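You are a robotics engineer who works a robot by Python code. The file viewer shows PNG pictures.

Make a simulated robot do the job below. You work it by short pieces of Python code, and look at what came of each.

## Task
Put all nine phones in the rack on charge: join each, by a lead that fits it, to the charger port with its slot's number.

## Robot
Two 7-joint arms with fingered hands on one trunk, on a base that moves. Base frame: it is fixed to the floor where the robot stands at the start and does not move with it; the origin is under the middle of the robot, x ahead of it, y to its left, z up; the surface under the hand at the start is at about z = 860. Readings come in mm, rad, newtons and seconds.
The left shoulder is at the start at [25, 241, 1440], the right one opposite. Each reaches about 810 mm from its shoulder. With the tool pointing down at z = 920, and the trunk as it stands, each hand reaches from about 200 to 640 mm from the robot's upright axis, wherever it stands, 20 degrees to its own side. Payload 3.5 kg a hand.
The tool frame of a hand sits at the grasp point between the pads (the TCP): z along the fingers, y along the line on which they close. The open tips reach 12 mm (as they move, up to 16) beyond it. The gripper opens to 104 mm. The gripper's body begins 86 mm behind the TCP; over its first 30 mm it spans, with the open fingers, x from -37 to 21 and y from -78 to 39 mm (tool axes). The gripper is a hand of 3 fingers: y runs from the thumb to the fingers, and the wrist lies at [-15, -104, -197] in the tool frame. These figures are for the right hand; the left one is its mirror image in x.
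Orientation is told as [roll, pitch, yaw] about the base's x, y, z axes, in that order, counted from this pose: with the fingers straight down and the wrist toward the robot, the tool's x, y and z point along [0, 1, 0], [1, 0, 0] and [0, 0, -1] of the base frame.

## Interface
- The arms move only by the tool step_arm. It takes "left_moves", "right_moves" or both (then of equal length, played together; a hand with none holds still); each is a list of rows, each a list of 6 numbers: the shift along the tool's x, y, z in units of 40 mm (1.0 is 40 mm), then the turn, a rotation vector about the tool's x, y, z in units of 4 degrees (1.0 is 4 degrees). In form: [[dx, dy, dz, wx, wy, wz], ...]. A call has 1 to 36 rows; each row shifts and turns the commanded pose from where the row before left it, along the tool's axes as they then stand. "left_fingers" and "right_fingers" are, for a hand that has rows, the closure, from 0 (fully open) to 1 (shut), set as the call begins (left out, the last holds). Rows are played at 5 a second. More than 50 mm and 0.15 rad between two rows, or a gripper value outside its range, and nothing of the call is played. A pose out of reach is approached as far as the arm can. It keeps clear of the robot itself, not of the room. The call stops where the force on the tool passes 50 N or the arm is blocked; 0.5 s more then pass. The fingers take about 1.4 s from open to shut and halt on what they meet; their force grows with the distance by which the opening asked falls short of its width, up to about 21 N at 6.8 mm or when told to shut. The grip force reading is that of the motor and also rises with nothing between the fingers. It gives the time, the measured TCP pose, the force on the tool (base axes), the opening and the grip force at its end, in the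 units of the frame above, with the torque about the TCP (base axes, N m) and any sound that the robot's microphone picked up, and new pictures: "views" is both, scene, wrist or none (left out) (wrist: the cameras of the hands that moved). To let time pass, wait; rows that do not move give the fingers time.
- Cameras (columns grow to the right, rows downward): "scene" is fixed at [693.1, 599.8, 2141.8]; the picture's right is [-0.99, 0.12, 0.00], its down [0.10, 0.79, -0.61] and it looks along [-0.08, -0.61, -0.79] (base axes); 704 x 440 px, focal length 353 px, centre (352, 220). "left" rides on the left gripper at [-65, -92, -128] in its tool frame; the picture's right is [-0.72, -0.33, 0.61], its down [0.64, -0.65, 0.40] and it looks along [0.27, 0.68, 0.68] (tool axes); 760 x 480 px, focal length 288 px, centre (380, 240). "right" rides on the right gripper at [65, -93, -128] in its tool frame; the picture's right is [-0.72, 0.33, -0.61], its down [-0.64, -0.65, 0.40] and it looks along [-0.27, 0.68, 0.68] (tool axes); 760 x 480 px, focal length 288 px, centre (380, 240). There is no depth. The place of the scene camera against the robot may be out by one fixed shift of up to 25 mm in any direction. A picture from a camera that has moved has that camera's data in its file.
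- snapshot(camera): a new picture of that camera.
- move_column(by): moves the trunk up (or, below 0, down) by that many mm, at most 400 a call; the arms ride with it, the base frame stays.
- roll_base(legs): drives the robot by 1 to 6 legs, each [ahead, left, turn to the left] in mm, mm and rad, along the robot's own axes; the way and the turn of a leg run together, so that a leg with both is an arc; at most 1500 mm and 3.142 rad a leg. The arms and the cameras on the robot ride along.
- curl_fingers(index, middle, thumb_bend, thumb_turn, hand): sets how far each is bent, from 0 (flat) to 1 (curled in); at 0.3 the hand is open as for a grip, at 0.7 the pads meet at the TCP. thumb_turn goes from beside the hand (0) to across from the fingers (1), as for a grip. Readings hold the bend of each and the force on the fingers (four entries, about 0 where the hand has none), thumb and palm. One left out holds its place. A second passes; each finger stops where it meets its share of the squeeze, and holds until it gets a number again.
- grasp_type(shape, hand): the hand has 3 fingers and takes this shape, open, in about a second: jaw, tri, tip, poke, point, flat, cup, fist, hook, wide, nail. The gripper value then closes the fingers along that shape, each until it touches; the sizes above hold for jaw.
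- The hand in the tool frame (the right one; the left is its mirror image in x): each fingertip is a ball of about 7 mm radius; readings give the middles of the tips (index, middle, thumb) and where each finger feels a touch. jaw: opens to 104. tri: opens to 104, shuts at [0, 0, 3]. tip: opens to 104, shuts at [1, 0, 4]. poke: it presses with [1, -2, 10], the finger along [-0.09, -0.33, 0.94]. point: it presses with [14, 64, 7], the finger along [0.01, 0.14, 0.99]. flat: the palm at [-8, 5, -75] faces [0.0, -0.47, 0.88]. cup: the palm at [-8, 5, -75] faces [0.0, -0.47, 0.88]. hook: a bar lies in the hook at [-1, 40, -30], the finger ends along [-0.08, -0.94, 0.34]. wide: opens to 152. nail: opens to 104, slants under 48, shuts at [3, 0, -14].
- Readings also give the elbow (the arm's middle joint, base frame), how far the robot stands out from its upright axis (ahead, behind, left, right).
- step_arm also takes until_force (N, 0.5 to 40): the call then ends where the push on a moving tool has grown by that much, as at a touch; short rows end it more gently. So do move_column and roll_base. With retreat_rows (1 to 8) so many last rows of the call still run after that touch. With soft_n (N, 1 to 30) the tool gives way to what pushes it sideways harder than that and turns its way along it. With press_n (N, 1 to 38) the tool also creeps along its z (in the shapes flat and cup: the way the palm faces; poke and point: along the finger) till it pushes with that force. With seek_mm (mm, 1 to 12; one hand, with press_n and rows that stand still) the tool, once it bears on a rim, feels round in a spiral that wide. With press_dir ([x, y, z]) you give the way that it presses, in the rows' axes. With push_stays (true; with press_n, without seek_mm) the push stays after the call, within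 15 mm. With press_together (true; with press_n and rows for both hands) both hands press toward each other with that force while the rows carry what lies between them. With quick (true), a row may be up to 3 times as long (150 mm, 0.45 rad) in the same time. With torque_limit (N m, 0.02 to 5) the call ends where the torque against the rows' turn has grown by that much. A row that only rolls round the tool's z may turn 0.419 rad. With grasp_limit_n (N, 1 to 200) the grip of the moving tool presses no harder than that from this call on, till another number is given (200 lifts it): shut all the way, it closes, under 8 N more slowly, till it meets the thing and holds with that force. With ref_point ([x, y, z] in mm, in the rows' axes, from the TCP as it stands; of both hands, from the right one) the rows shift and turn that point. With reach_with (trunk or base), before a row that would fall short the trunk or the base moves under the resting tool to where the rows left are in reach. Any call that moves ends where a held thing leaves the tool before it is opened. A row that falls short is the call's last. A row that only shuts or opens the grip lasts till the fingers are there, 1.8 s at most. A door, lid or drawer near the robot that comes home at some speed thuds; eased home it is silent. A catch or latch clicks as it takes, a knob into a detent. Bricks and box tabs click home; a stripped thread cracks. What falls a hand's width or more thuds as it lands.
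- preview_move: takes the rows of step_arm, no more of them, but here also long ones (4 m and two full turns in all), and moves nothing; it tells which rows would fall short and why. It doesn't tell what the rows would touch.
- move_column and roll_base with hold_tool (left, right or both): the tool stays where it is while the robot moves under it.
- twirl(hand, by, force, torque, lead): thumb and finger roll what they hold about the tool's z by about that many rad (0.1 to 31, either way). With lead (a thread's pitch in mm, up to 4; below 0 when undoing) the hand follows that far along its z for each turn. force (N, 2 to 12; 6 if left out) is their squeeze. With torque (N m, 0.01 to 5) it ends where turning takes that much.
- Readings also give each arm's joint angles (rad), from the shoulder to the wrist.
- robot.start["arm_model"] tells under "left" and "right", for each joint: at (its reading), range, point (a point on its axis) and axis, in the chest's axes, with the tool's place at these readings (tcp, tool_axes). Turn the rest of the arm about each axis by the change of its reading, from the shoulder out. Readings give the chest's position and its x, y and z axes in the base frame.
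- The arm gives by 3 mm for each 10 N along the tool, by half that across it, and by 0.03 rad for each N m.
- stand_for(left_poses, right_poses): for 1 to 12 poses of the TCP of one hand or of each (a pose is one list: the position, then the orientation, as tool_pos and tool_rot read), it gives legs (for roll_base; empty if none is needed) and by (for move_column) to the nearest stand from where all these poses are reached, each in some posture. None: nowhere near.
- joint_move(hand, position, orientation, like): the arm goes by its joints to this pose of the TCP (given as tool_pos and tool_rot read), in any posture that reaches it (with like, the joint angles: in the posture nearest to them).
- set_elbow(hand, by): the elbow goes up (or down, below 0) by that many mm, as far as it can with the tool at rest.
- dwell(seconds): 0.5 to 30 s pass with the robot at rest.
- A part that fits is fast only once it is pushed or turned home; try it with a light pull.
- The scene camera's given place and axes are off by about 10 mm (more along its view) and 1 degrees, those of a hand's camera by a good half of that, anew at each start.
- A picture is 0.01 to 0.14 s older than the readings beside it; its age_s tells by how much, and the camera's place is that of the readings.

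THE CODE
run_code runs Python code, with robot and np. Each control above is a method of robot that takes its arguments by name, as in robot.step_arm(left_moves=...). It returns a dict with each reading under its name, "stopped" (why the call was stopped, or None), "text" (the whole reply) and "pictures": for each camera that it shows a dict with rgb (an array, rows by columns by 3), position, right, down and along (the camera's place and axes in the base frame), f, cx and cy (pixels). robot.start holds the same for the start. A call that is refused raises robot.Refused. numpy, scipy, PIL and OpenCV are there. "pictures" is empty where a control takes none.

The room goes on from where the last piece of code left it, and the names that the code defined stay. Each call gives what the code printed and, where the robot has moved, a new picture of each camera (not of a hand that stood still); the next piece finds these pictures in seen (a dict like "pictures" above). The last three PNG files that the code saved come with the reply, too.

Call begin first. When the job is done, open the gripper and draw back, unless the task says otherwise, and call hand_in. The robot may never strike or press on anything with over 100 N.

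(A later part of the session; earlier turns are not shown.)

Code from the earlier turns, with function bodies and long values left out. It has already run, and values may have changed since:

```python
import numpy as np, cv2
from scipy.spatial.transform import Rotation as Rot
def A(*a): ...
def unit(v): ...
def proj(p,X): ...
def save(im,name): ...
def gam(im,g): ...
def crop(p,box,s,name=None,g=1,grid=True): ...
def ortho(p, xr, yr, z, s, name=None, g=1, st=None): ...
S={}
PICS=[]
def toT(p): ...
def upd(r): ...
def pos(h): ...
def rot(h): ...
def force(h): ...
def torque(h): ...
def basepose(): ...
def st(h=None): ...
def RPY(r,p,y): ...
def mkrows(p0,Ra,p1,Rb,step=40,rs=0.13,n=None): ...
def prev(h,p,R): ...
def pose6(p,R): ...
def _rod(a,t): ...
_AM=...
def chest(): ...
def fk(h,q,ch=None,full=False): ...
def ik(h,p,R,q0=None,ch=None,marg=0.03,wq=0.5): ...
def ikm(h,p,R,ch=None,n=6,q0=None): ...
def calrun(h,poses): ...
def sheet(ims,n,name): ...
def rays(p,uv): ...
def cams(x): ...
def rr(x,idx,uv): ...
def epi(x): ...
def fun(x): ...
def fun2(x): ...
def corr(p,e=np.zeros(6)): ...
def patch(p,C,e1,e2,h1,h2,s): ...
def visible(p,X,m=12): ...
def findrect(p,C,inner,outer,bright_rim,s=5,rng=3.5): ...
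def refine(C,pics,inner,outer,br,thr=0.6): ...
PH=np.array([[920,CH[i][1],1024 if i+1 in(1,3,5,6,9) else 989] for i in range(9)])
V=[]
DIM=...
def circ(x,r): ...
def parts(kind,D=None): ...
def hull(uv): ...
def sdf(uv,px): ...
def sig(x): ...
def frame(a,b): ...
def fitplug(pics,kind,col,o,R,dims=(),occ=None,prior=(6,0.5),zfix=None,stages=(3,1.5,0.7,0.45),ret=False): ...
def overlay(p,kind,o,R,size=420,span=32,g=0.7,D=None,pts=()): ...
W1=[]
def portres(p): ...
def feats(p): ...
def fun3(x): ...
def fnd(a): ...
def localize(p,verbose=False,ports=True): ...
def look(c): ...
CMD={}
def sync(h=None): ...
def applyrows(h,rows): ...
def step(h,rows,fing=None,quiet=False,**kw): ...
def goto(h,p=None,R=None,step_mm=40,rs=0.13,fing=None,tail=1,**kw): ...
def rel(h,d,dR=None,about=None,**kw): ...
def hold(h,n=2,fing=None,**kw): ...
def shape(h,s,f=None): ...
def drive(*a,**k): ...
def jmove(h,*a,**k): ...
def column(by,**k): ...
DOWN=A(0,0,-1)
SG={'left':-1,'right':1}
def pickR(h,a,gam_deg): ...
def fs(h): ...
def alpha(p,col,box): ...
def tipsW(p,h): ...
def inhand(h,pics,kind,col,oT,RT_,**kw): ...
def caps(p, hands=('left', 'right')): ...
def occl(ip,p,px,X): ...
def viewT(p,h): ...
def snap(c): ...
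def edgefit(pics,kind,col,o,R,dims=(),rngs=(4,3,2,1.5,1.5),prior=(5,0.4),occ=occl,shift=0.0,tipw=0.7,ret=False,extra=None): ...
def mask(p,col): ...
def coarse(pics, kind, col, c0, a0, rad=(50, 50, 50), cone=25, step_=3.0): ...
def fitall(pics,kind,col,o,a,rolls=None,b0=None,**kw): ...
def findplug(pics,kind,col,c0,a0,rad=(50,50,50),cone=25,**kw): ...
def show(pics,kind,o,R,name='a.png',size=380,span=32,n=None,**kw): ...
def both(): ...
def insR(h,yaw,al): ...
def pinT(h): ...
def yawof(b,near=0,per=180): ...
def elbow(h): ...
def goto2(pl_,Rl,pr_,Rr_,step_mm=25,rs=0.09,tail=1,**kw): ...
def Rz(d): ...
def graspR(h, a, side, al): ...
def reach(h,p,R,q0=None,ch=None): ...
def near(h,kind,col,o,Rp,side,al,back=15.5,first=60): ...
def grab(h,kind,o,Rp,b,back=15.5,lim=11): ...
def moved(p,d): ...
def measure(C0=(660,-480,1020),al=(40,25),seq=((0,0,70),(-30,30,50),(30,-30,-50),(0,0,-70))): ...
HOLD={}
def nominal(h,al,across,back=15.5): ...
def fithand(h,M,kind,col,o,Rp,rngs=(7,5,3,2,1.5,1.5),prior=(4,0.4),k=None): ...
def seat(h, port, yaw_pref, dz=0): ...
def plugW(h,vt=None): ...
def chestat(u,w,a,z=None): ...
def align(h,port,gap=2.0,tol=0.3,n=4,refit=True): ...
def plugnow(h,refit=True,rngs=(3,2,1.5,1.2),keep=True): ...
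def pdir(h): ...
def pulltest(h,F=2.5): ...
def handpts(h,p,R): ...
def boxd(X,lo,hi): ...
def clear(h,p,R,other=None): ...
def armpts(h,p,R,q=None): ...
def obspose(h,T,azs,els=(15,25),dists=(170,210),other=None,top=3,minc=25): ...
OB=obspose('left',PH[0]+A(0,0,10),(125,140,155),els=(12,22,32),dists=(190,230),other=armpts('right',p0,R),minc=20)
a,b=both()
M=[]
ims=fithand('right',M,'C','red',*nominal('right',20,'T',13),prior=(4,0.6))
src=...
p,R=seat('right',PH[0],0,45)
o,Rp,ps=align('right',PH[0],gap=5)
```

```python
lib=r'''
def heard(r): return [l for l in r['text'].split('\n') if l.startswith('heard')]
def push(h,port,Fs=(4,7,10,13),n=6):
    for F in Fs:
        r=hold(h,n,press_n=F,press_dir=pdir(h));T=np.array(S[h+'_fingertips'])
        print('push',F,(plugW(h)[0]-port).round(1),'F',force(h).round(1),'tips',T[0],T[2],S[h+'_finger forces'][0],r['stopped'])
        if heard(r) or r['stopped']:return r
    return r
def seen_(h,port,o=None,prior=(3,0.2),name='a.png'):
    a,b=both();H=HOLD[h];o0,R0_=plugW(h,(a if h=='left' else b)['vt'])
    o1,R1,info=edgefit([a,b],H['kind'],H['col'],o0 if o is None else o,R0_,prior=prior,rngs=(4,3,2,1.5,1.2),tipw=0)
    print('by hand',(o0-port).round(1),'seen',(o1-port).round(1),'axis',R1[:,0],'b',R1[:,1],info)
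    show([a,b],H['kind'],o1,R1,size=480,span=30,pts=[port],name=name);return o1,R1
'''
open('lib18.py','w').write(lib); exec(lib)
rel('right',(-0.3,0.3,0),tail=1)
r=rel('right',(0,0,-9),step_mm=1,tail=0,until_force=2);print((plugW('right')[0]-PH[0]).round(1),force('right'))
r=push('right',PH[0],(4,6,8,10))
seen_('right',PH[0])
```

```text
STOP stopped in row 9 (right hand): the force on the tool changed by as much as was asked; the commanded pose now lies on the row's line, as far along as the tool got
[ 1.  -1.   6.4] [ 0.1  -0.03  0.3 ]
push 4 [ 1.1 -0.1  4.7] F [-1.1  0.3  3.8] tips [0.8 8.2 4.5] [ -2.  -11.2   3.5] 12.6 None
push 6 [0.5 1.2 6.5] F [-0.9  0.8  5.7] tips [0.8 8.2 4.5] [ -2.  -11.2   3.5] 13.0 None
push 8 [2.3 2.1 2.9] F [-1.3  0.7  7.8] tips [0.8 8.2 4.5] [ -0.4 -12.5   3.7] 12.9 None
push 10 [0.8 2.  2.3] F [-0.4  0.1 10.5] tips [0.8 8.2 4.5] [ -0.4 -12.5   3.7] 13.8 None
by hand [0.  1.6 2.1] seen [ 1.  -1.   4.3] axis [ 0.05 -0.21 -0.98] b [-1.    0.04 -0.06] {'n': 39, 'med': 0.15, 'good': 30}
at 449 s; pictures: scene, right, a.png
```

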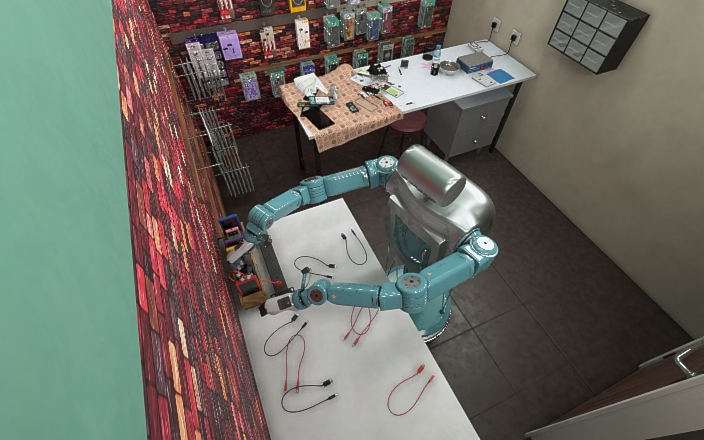

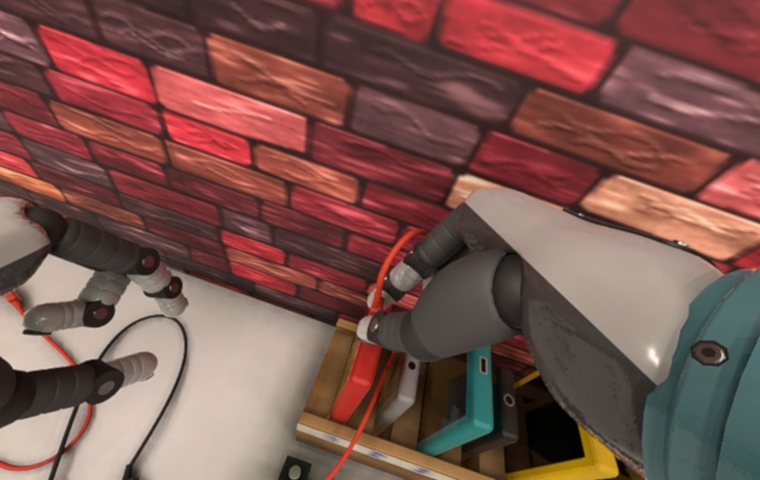

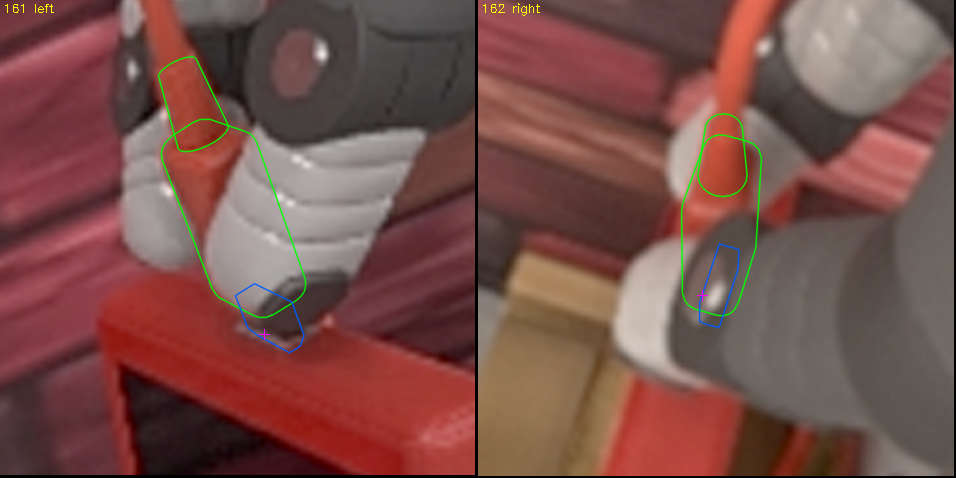

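```python
def shiftpress(h,d,F,n=4,tail=3):
    R=rot(h);row=[float(x) for x in R.T@A(*d)/n/40]+[0,0,0]
    return step(h,[row]*n+[[0]*6]*tail,press_n=F,press_dir=pdir(h))
r=shiftpress('right',(0.5,-3.5,0),5);print((plugW('right')[0]-PH[0]).round(1),force('right'))
o1,R1=seen_('right',PH[0],o=PH[0]+A(0,-1,4))
```

```text
[ 1.  -1.   2.6] [-1.   0.5  3.8]
by hand [ 0.3 -2.2  2.9] seen [-1.6 -1.   4.7] axis [-0.03  0.02 -1.  ] b [-0.98  0.18  0.04] {'n': 46, 'med': 0.27, 'good': 32}
at 450 s; pictures: scene, right, a.png
```

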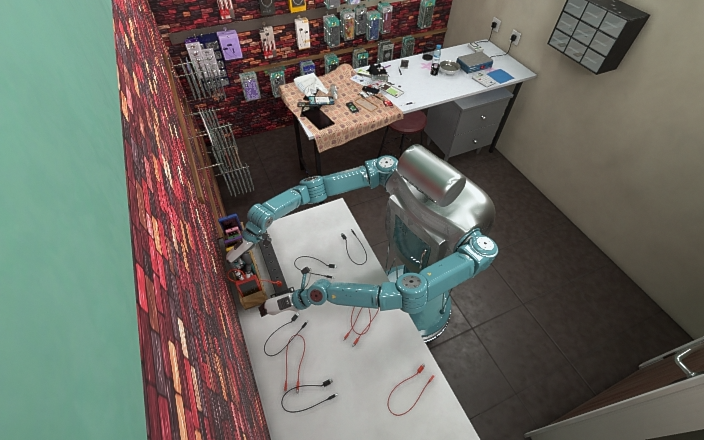

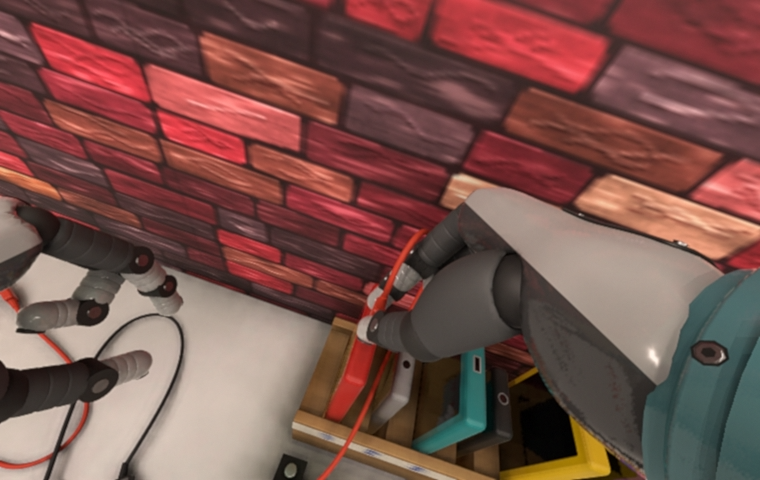

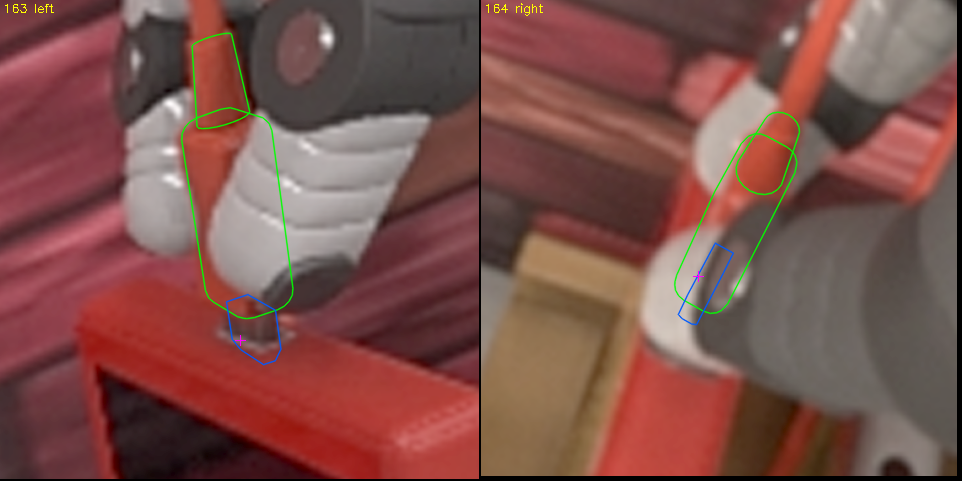

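```python
lib=r'''
def push2(h,port,tgt,Fs=(6,8,10,12,14),F0=4,k=0.2,n=3):
    zh=rot(h)[:,2].copy();zh[2]=0;zh=unit(zh)
    for F in Fs:
        me=look(h);o=plugW(h,me['vt'])[0]-port;d=A(*tgt,0)-o;d[2]=0;d=np.clip(d,-1.5,1.5)*0.8-k*(F-F0)*zh;F0=F
        r=shiftpress(h,d,F,n=n,tail=3);T=np.array(S[h+'_fingertips'])
        print('push',F,'was',o.round(1),'now',(plugW(h)[0]-port).round(1),'F',force(h).round(1),'tips',T[0],T[2],S[h+'_finger forces'][0],r['stopped'])
        if heard(r) or r['stopped']:return r
    return r
'''
open('lib19.py','w').write(lib); exec(lib)
r=push2('right',PH[0],(0,-1.8),Fs=(6,8,10,12))
o1,R1=seen_('right',PH[0],o=PH[0]+A(0,-1.5,2))
```

```text
push 6 was [ 0.3 -2.2  2.9] now [ 0.9 -1.1  2.4] F [-0.7  0.6  5.3] tips [0.8 8.2 4.5] [ -0.4 -12.5   3.7] 12.8 None
push 8 was [ 0.4 -2.3  2.7] now [-0.1 -1.7  1.9] F [-0.7 -0.4  7.8] tips [0.8 8.2 4.5] [ -0.4 -12.5   3.7] 13.0 None
push 10 was [ 0.2 -1.8  2.3] now [-0.8 -2.5  2.1] F [-0.2  1.1 10. ] tips [0.8 8.2 4.5] [ -0.4 -12.5   3.7] 13.5 None
SOUND ['heard: snap']
push 12 was [ 0.1 -2.4  1.4] now [ 0.3 -2.  -3.1] F [-0.4  0.6  9.1] tips [0.8 8.2 4.5] [ -0.1 -11.9   4.6] 13.1 None
by hand [ 0.  -2.5 -2. ] seen [-2.6 -0.6  0.8] axis [-0.07  0.03 -1.  ] b [-0.99  0.1   0.07] {'n': 43, 'med': 0.28, 'good': 31}
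at 456 s; pictures: scene, right, a.png
```

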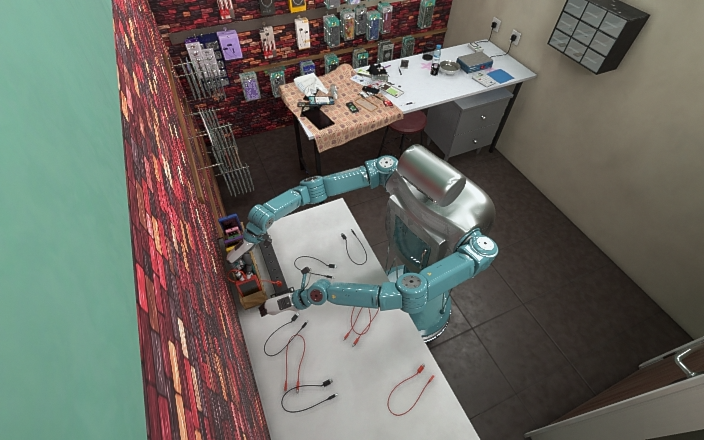

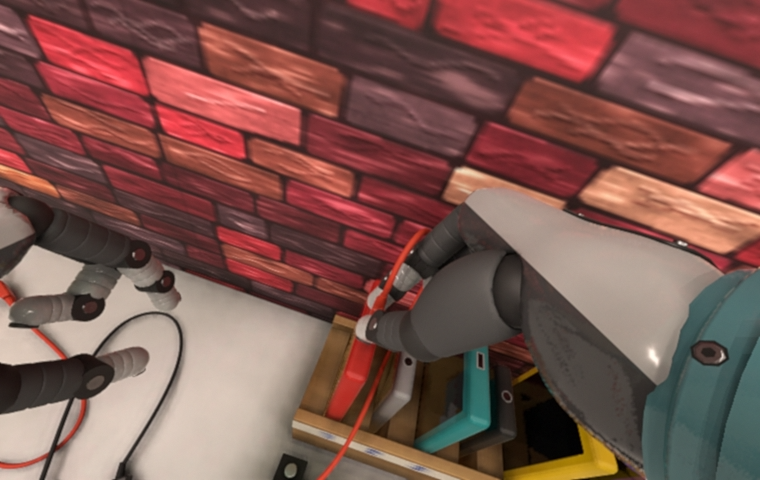

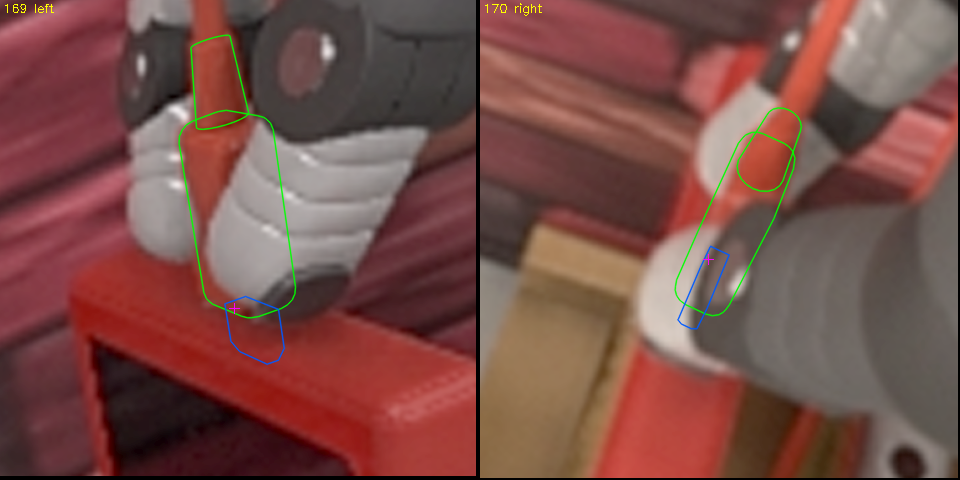

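```python
lib=r'''
def unload(h):
    for i in range(10):
        f=force(h)[2]
        if f<1.2:break
        rel(h,(0,0,min(1.6,max(0.5,f*0.25))),tail=2)
'''
open('lib20.py','w').write(lib); exec(lib)
hold('right',4,press_n=12,press_dir=pdir('right'));unload('right');fs('right')
hold('right',3,0.76);fs('right')
a,b=both();ims=[a['rgb']]
r=rel('right',(0,-12,26),step_mm=4,until_force=2.5);print(force('right'))
r=rel('right',(-15,-25,40),step_mm=5,until_force=2.5);print(force('right'))
```

```text
right w 0.1 gf 8.1 ff [12.0, 0.0, 0.0, 0.0, 12.7, 0.1] tips [[0.8, 8.2, 4.5], [-8.8, -1.3, -59.6], [-0.1, -11.9, 4.6]] touch ['right_touch: [[0.8, 5.5, 5.1], -, [0.6, -6.9, 3.9]]'] F [-1.4  0.1  0.8]
right w 25.6 gf 0.0 ff [0.1, 0.0, 0.0, 0.1, 0.0, 0.0] tips [[0.2, 20.2, 3.9], [-7.9, -3.8, -47.8], [0.3, -20.1, 3.2]] touch [] F [-0.1 -0.1 -0.6]
[ 0.36 -0.21 -0.7 ]
[-0.2   0.37 -0.5 ]
at 468 s; pictures: scene, right
```

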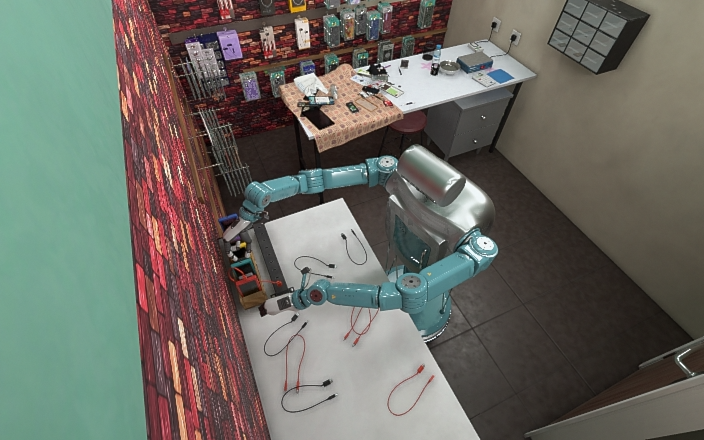

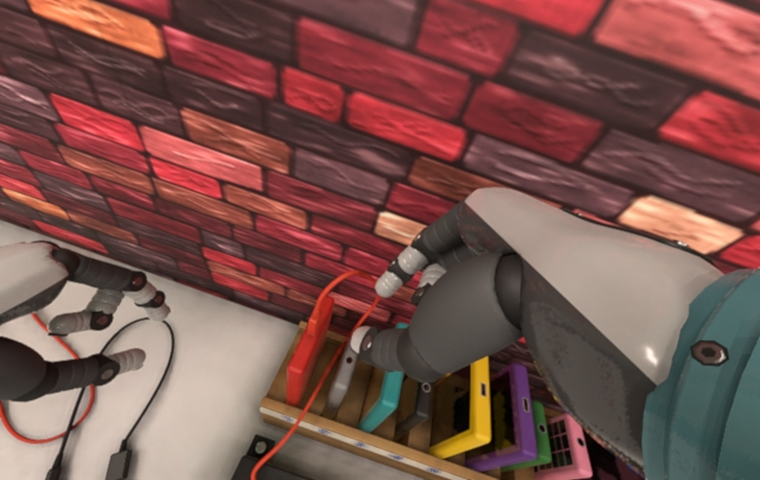

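```python
rel('right',(-40,-10,20),step_mm=10)
goto('right',(760,-430,1090),RPY(20,-15,0))
goto('left',(800,-180,1060),RPY(-20,-15,0),tail=2)
a,b=both()
o1,R1,info=edgefit([a,b],'C','red',PH[0],frame(DOWN,(1,0,0)),prior=(3,0.2),rngs=(4,3,2,1.5,1.2),tipw=0);print(o1-PH[0],R1.T,info)
def zoom(p,X,half,size=700,g=0.8):
    c=proj(p,X);return crop(p,(c[0]-half,c[1]-half,c[0]+half,c[1]+half),size/(2*half),g=g,grid=False)
sheet([zoom(a,A(890,-340,990),120),zoom(b,A(890,-340,990),120)],2,'a.png')
```

```text
goto off right [ 1.63 -2.12 -4.9 ] [-0.01  0.01 -0.  ]
[ 0.17  0.43 -0.36] [[ 0.01  0.01 -1.  ]
 [ 1.   -0.04  0.  ]
 [-0.04 -1.   -0.01]] {'n': 58, 'med': 0.07, 'good': 52}
at 473 s; pictures: scene, right, left, a.png
```

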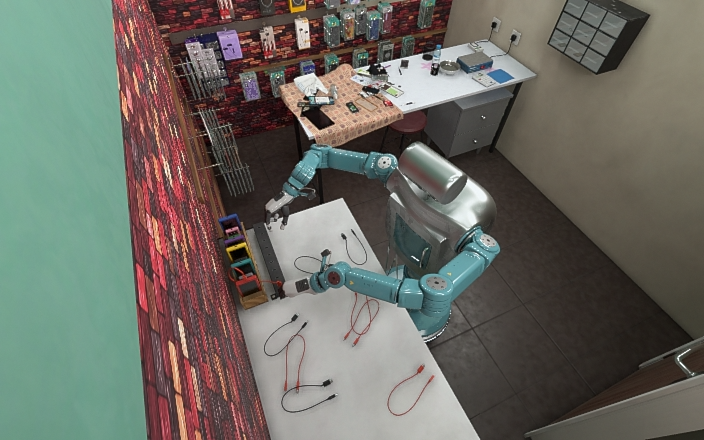

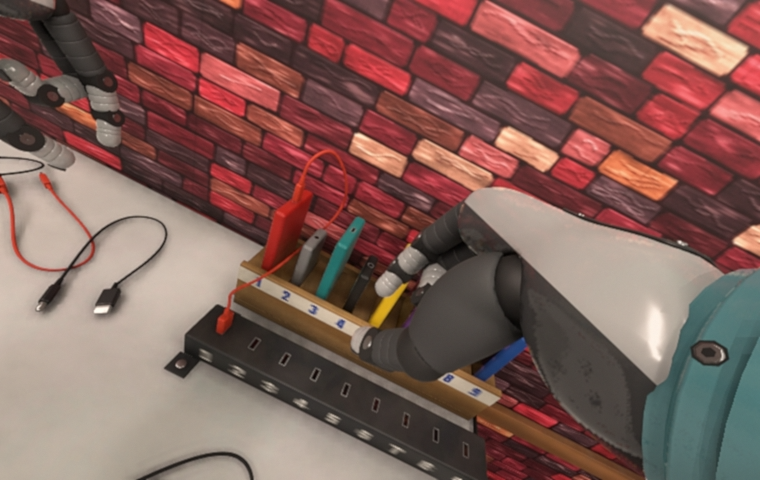

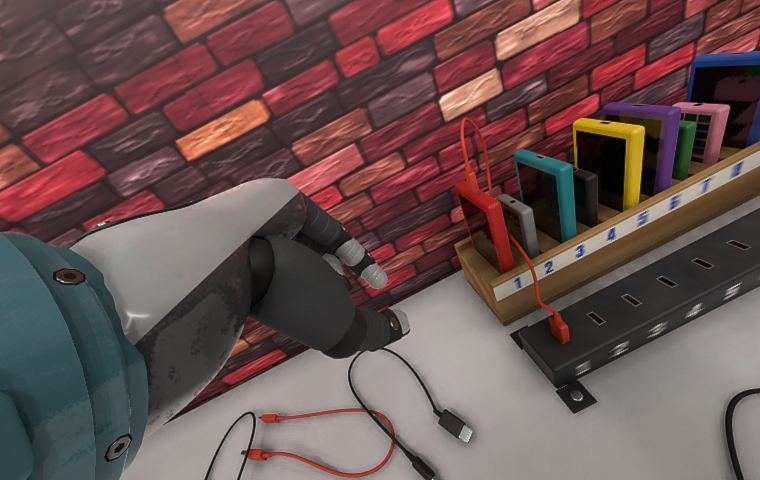

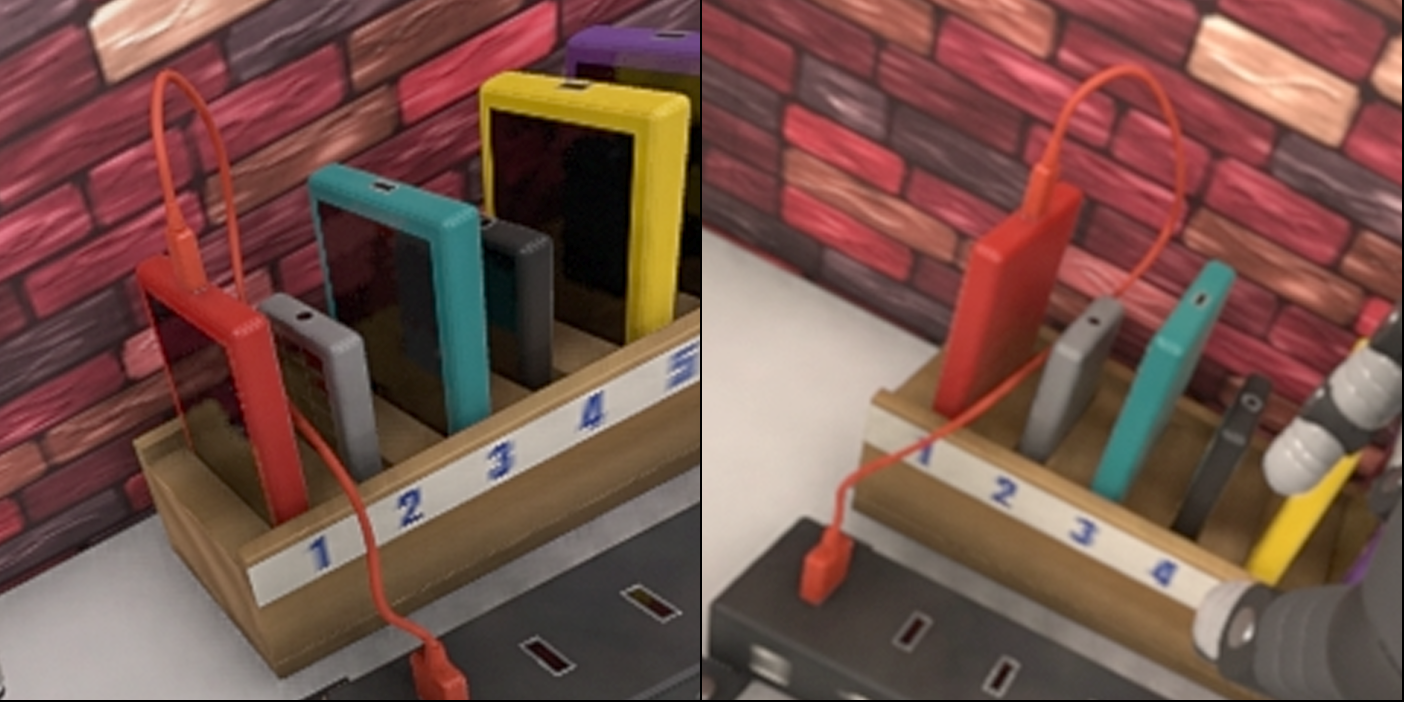

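```python
lib=r'''
def zoom(p,X,half,size=700,g=0.8):
    c=proj(p,X);return crop(p,(c[0]-half,c[1]-half,c[0]+half,c[1]+half),size/(2*half),g=g,grid=False)
def chestat(u,w,a,z=None):
    z=z or S['chest position'][2];zs=[1134,1202,1272,1352,1440,1660];off=np.interp(z,zs,[71,50,30,17,7,0]);pt=np.interp(z,zs,[.19,.13,.08,.04,.015,0])
    Rr_=Rz(np.degrees(a));return A(u,w,z)+Rr_@A(off,0,0),Rr_@Rot.from_rotvec([0,pt,0]).as_matrix()
QN={'left':A(1.3,0.7,-1.1,1.9,0.9,-1.2,1.2),'right':A(1.3,0.7,-1.1,1.9,0.9,-1.2,1.2)}
def rcost(h,p,R,ch):
    q,e=ik(h,np.array(p,float),R,QN[h],ch,marg=0.2,wq=1.0);pts=fk(h,q,ch,True)[2];m=_AM[h]['rng'];mg=np.minimum(q-m[:,0],m[:,1]-q)
    wl=ch[1].T@(pts[5]-ch[0])
    return e+8*np.sum(np.maximum(0.55-mg,0)**2)+max(0,965-pts[3][2])*0.1+(max(0,260-wl[0])*0.1 if abs(wl[1])<300 else 0)
def stand(poses,us=(143,),ws=None,yaws=(-.3,0,.3),zs=(None,),top=3):
    wc=np.mean([p[1] for h,p,R in poses]);ws=ws if ws is not None else wc+np.arange(-300,301,75);out=[];b=basepose()
    for u in us:
      for w in ws:
        for a in yaws:
          for z in zs:
            ch=chestat(u,w,a,z);out.append((round(sum(rcost(h,p,R,ch) for h,p,R in poses)+0.002*np.hypot(u-b[0],w-b[1])+0.5*abs(a),2),u,round(float(w)),a,z))
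    out.sort(key=lambda x:x[0]);print('stand',out[:top]);return out[0][1:]
def chestto(z,hold_='both'):
    for i in range(2):
        d=z-S['chest position'][2]
        if abs(d)>15:column(float(d),**({'hold_tool':hold_} if hold_ else {}))
def NPT(h): return A(2.7*SG[h],-0.5,-14.3)
def survey(h,kind,col,c0,a0,rad=25):
    R=pickR(h,A(*a0),0);c=A(c0[0],c0[1],866);a=unit([a0[0],a0[1],0]);ps=[]
    goto(h,c-a*90+A(0,0,90),Rot.from_rotvec(R[:,1]*np.radians(20)*SG[h]).as_matrix()@R,tail=3);ps.append(look(h))
    goto(h,c-a*25+A(0,0,45)+R[:,1]*10,Rot.from_rotvec(-R[:,1]*np.radians(10)*SG[h]).as_matrix()@R,tail=3);ps.append(look(h))
    o,Rp,info=findplug(ps,kind,col,c,a,rad=(rad,rad,3),cone=25,shift=0.5);print('survey',o,'a',Rp[:,0],'b',Rp[:,1],info,[p['nloc'] for p in ps])
    return o,Rp,ps
def nailpick(h,kind,o,Rp,back=12,opn=0.74,lim=8):
    a=unit([Rp[0,0],Rp[1,0],0]);R=pickR(h,a,0);G=o-back*Rp[:,0];G[2]=868
    hold(h,2,opn)
    goto(h,G-R@NPT(h)+A(0,0,22),R,step_mm=15,tail=2)
    me=look(h);d=G-np.mean(tipsW(me,h),0);print('nail corr',d);d[2]=0;rel(h,d)
    rel(h,(0,0,-12),step_mm=4,tail=0,until_force=3,quiet=True)
    for i in range(3):
        rel(h,(0,0,-14),step_mm=1.5,tail=0,until_force=3,quiet=True);hold(h,4,press_n=3)
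        z=np.mean([t[2] for t in tipsW(look(h),h)]);print('tips z',round(z,1))
        if z<869:break
    hold(h,6,1.0,press_n=3,grasp_limit_n=5);fs(h);p1=look(h)
    rel(h,(0,0,12),step_mm=3,tail=1);hold(h,3,1.0,grasp_limit_n=lim);fs(h);p2=look(h)
    return S[h+'_finger forces'][0]>2 and S[h+'_finger forces'][4]>2,[me,p1,p2]
'''
open('lib21.py','w').write(lib); exec(lib)
goto2((640,-130,1100),RPY(-15,-10,0),(640,-600,1100),RPY(15,-10,0))
R=pickR('left',A(.11,-.99,0),0)
b=stand([('left',(493,-437,855),R),('left',(600,-480,1370),RPY(-90,0,0)),('right',(600,-480,1000),insR('right',0,25))],us=(40,90),ws=(-550,-480,-410),yaws=(0,),zs=(1200,1270,1350))
```

```text
goto off right [ 2.26 -1.63 -5.8 ] [-0.    0.01  0.  ]
stand [(np.float64(0.34), 90, -410, 0, 1350), (np.float64(0.39), 40, -410, 0, 1270), (np.float64(0.45), 40, -410, 0, 1350)]
at 475 s; pictures: scene, right, left
```

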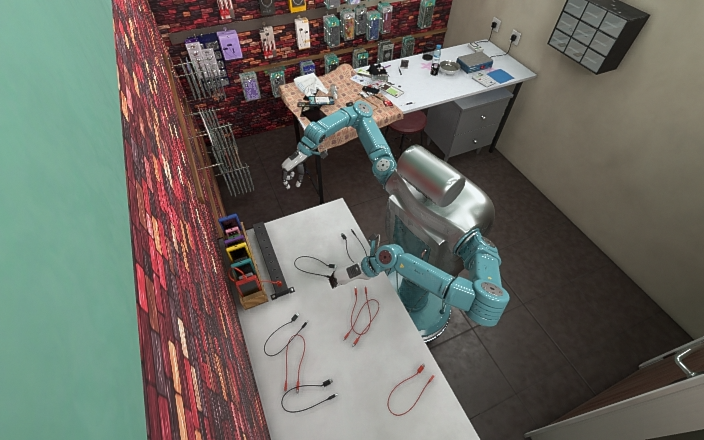

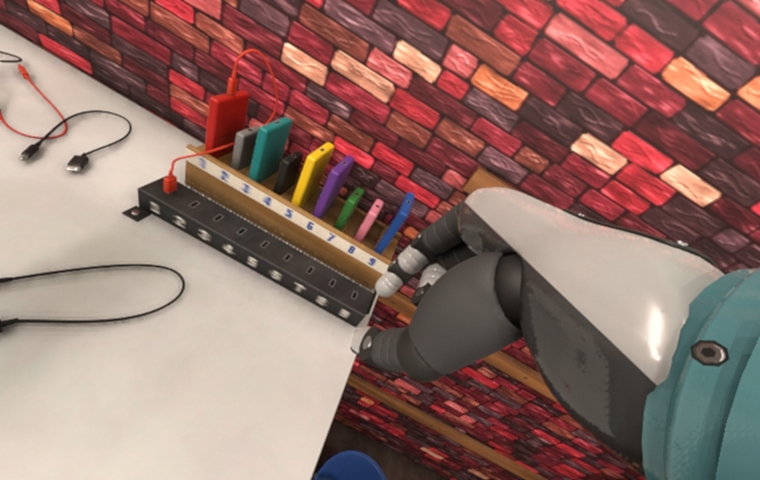

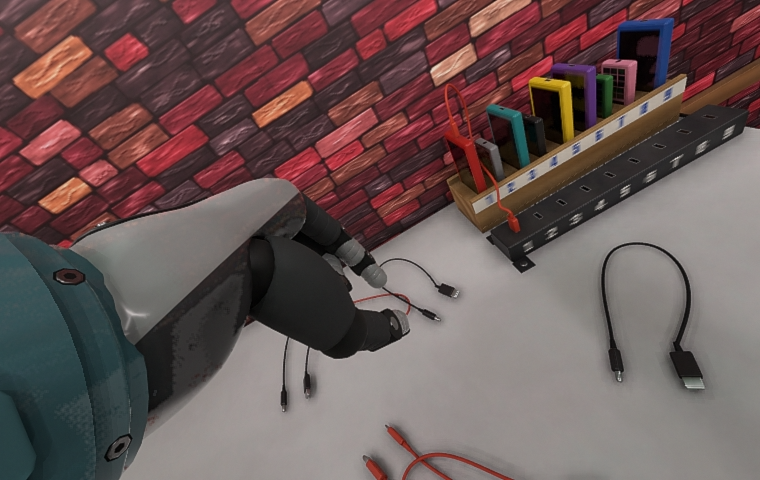

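```python
src=open('lib5.py').read()
src=src.replace("print('goto off',h,d,da.round(3))","print('goto off',h,d,da.round(3));sync(h)")
i=src.index('def goto(');j=src.index('def rel(');exec(src[i:j]);open('lib5.py','w').write(src)
src=open('lib9.py').read().replace("print('goto off',h,d,da.round(3))","print('goto off',h,d,da.round(3));sync(h)");exec(src);open('lib9.py','w').write(src)
drive(70,-420,0);chestto(1330);st()
goto('right',(600,-720,1050),RPY(10,0,0))
shape('left','nail',0.74)
oA,RA,ps=survey('left','A','black',(492,-437),(.11,-.99,0))
show(ps,'A',oA,RA)
```

```text
left p [ 588.75 -388.37 1099.1 ] rpy [-15.   -9.9 -12.4] F [-1.   0.9  0. ] w 21.2 gf 0.1 q [ 1.84  0.52 -2.06  1.9   0.69 -0.75  1.76]
right p [ 486.46 -848.92 1095.6 ] rpy [ 14.7  -9.5 -12.5] F [0.4 0.3 0. ] w 25.5 gf 0.1 q [ 1.05  1.75 -1.32  2.14  0.92 -0.52  1.09]
base [  72.54 -423.26   -0.  ] chest [  87.34 -422.92 1329.5 ] t 480.8 stopped None
survey [ 493.57 -448.35  866.6 ] a [ 0.11 -0.99 -0.  ] b [-0.97 -0.1  -0.24] {'n': 251, 'med': 0.1, 'good': 201, 'sh': [[0.0, 0.1], [0.0, -0.0]], 'alt': [201, 201, 201, 157], 'coarse': 0.93} [254, 290]
at 489 s; pictures: scene, right, left, a.png
```

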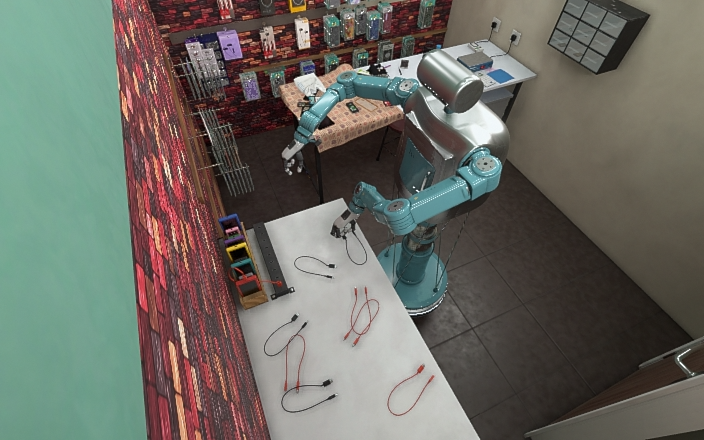

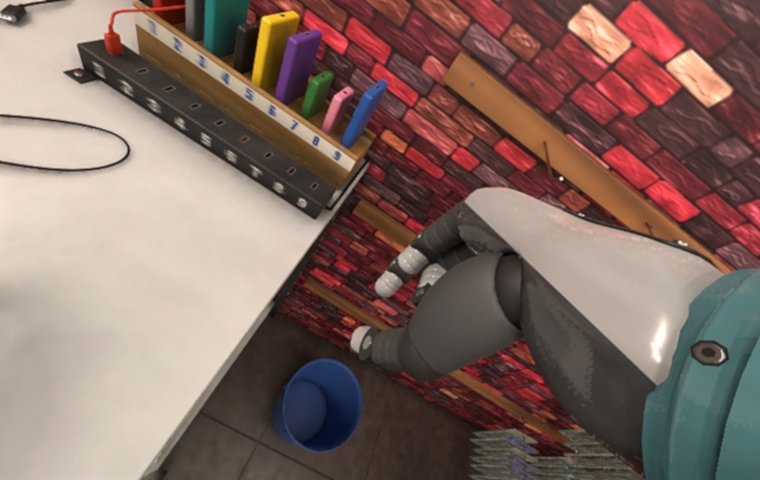

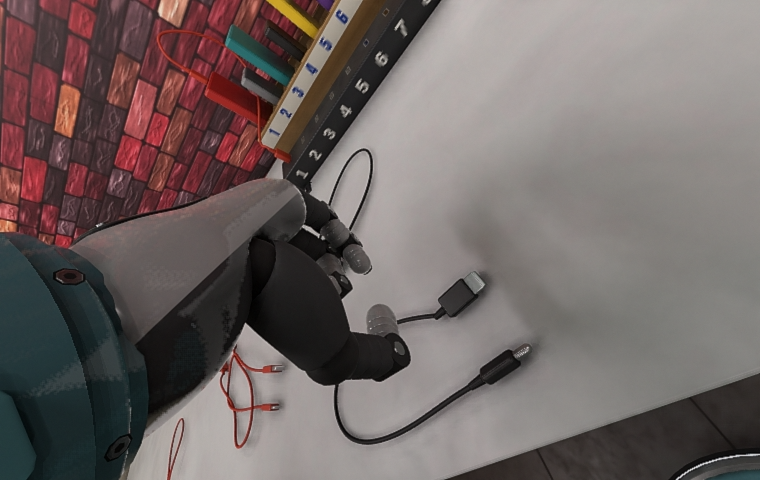

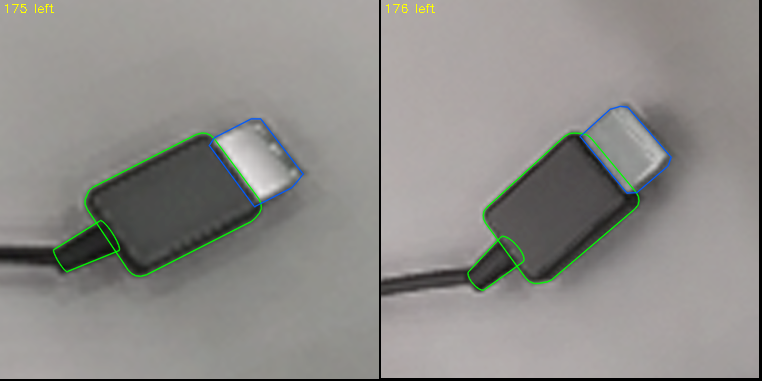

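```python
ok,ps=nailpick('left','A',oA,RA,opn=0.77);print(ok)
sheet([zoom(p,np.mean(tipsW(p,'left'),0),80,420) for p in ps],3,'a.png')
```

```text
nail corr [ -0.02   0.43 -21.59]
tips z 871.9
tips z 871.5
tips z 868.2
left w 12.5 gf 5.1 ff [8.3, 0.1, 0.0, 0.0, 4.9, 0.0] tips [[-2.7, 14.0, -12.9], [9.2, -3.9, -55.0], [-3.2, -13.7, -16.4]] touch ['left_touch: [[-3.9, 10.9, -11.4], -, [-2.7, -9.0, -16.3]]'] F [ 0.7 -0.4  3.7]
left w 11.1 gf 8.3 ff [8.4, 0.0, 0.0, 0.0, 7.9, 0.0] tips [[-3.8, 12.0, -14.4], [9.1, -2.9, -58.8], [-2.1, -13.8, -15.0]] touch ['left_touch: [[-3.1, 6.4, -12.8], -, [-2.0, -8.5, -15.5]]'] F [-0.3 -0.2 -0.5]
True
at 505 s; pictures: scene, left, a.png
```

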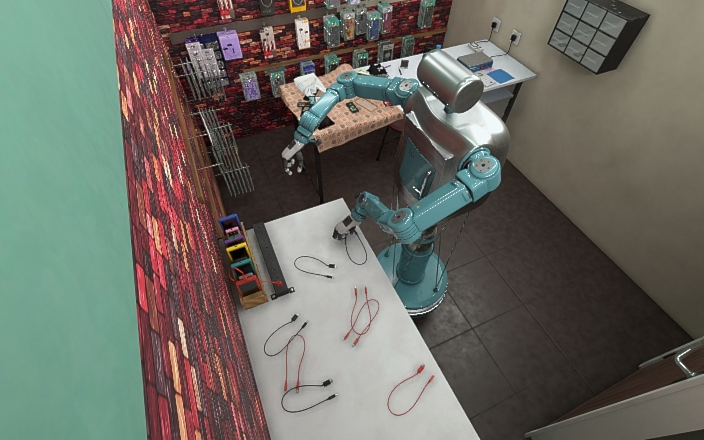

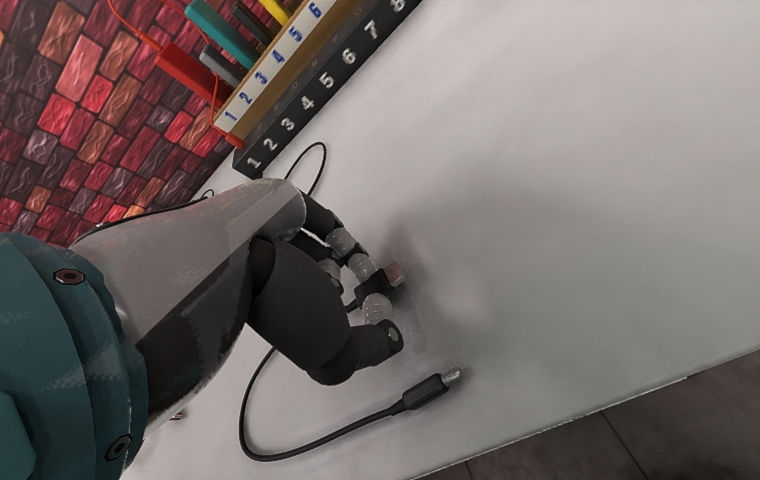

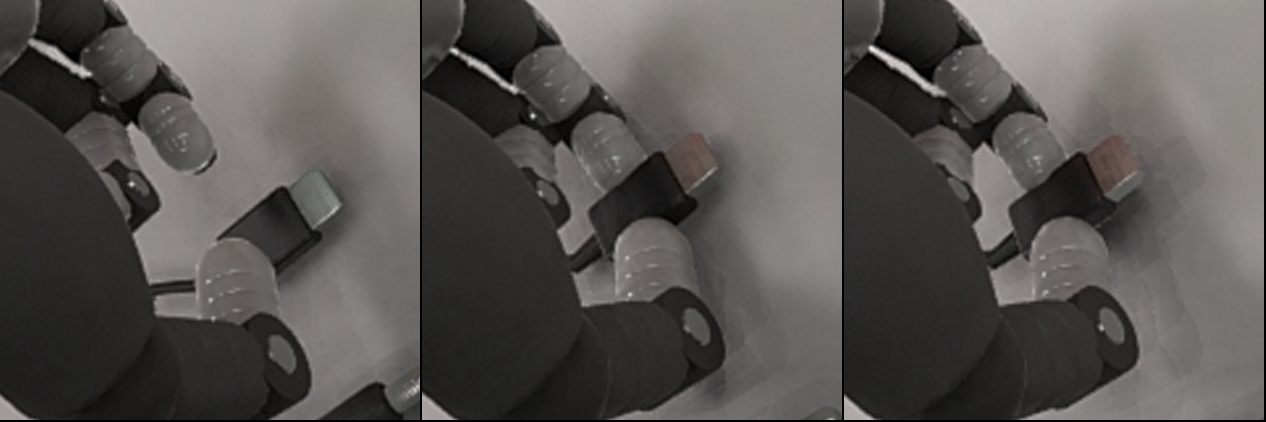

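```python
lib=r'''
def hang(h,C,z=1375):
    m=SG[h];p,R=CMD[h];yw=yawof(R[:,1],0,360)
    goto(h,(p[0]*.6+C[0]*.4,p[1]*.6+C[1]*.4,1000),RPY(25*m,0,yw*0.6),step_mm=15,rs=0.06,tail=0)
    goto(h,(C[0],C[1],1200),RPY(70*m,0,yw*.2),step_mm=15,rs=0.06,tail=0)
    goto(h,(C[0],C[1],z),RPY(90*m,0,0),step_mm=15,rs=0.06);fs(h)
def findhang(h,kind,col,c0,rad=(50,50,50),cone=37):
    m=SG[h];c=A(*c0);ps=[]
    goto(h,c+A(10,-120*m,-10),RPY(25*m,0,0),tail=5);ps.append(look(h))
    goto(h,c+A(70,-90*m,-10),RPY(25*m,0,40*m),tail=5);ps.append(look(h))
    o,Rp,info=findplug(ps,kind,col,c,DOWN,rad=rad,cone=cone,shift=1.0);print('hanging',o,'a',Rp[:,0],'b',Rp[:,1],'c',Rp[:,2],info)
    return o,Rp,ps
'''
open('lib22.py','w').write(lib); exec(lib)
hold('left',2,1.0,grasp_limit_n=10)
hang('left',(590,-500));upd(robot.dwell(seconds=3))
hold('right',2,0.72)
oB,RB,ps=findhang('right','B','black',(590,-490,1000))
show(ps,'B',oB,RB)
```

```text
left w 10.2 gf 10.3 ff [9.7, 0.1, 0.0, 0.1, 9.2, 0.1] tips [[-4.0, 12.3, -13.8], [9.2, -1.8, -57.8], [-4.2, -14.7, -14.7]] touch ['left_touch: [[-4.3, 7.8, -13.1], -, [-3.8, -8.9, -14.6]]'] F [-0.4  0.6  0.2]
hanging [ 597.92 -484.94 1026.33] a [ 0.01  0.03 -1.  ] b [ 0.78 -0.63 -0.01] c [-0.63 -0.78 -0.03] {'n': 251, 'med': 0.32, 'good': 172, 'sh': [[0.5, 0.2], [-0.3, -0.1]], 'alt': [172, 172], 'coarse': 0.95}
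at 522 s; pictures: scene, right, left, a.png
```

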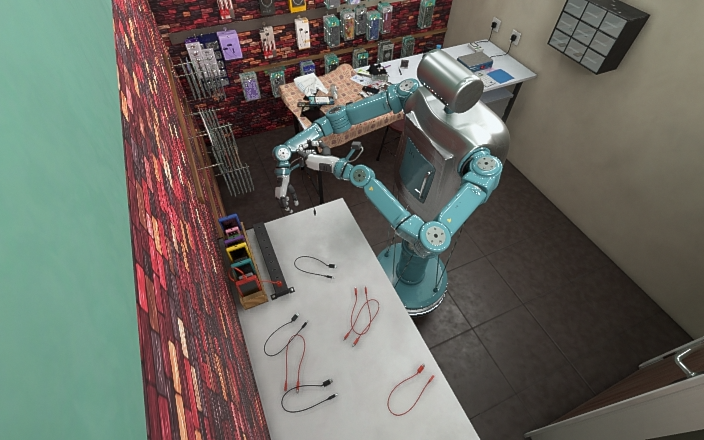

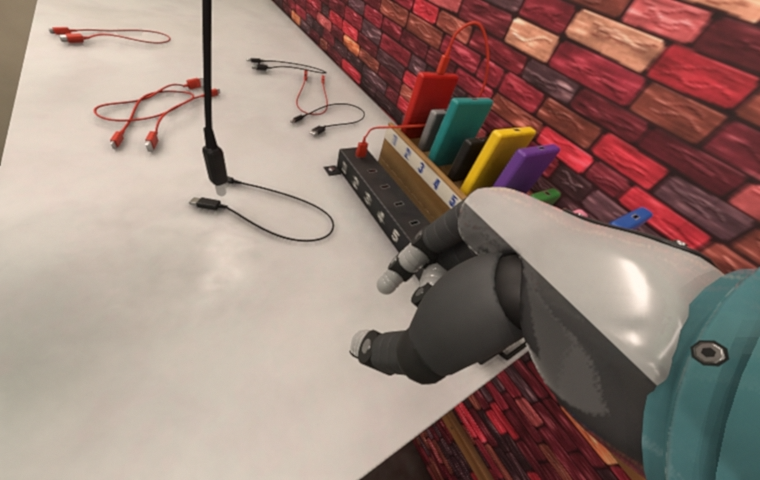

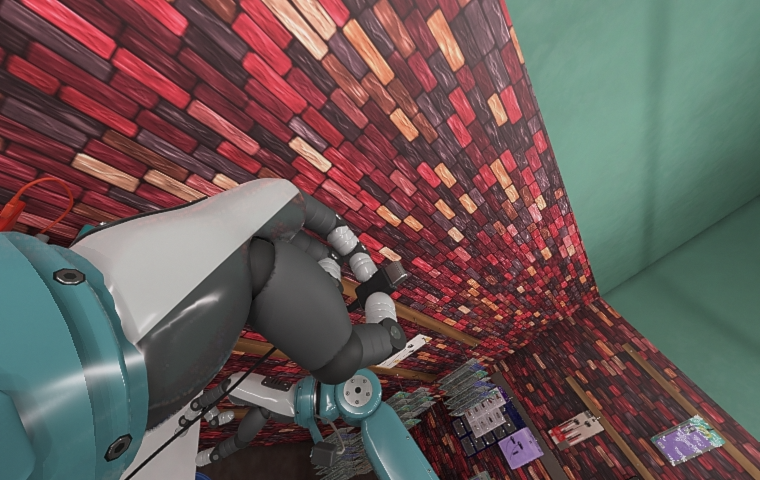

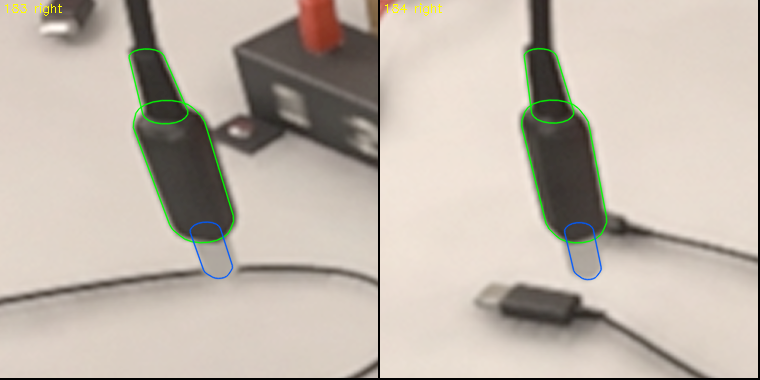

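```python
lib=r'''
_parts=parts
def parts(kind,D=None):
    D=D or DIM[kind]
    if kind!='B':return _parts(kind,D)
    body,_,boot=_parts('C',D);return body,np.vstack([circ(0,D['w']/2),circ(D['l']-1.5,D['w']/2),circ(D['l'],D['w']/2-.8)]),boot
'''
open('lib23.py','w').write(lib); exec(lib)
DIM['B'].update(W=8,T=8,r=2.0,w=5)
ims=[]
for pics,o,a in [(ps,oB,RB[:,0]),([V[0],V[1],W1[5],PICS[51]],A(614.6,-273.25,867.5),A(-.81,.59,0))]:
    o,R,info=fitall(pics,'B','black',o,a,rolls=(0,22,45,67),shift=0.6,dims=('L','W','T','r','l','w'),occ=None);print(o,R.T,info)
    ims+=[overlay(p,'B',o,R,D={**DIM['B'],**info['D']},size=300,span=26) for p in pics]
    if pics is ps:oB,RB=o,R
sheet(ims,6,'a.png')
```

```text
[ 597.94 -485.31 1026.45] [[ 0.   -0.   -1.  ]
 [ 0.35 -0.94  0.01]
 [-0.94 -0.35 -0.  ]] {'n': 256, 'med': 0.09, 'good': 248, 'sh': [[0.4, 0.1], [-0.6, -0.2]], 'D': {'L': 22.33, 'W': 8.22, 'T': 8.03, 'r': 2.34, 'l': 9.21, 'w': 5.14}, 'alt': [248, 248, 248, 248]}
[ 614.56 -273.22  867.82] [[-0.81  0.59  0.02]
 [ 0.27  0.41 -0.87]
 [-0.52 -0.7  -0.49]] {'n': 368, 'med': 0.09, 'good': 331, 'sh': [[-0.0, -0.0], [0.1, -0.1], [0.1, 0.2], [0.1, 0.0]], 'D': {'L': 23.19, 'W': 7.87, 'T': 8.55, 'r': 2.7, 'l': 9.77, 'w': 2.39}, 'alt': [331, 329, 324, 320]}
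at 522 s; pictures: a.png
```

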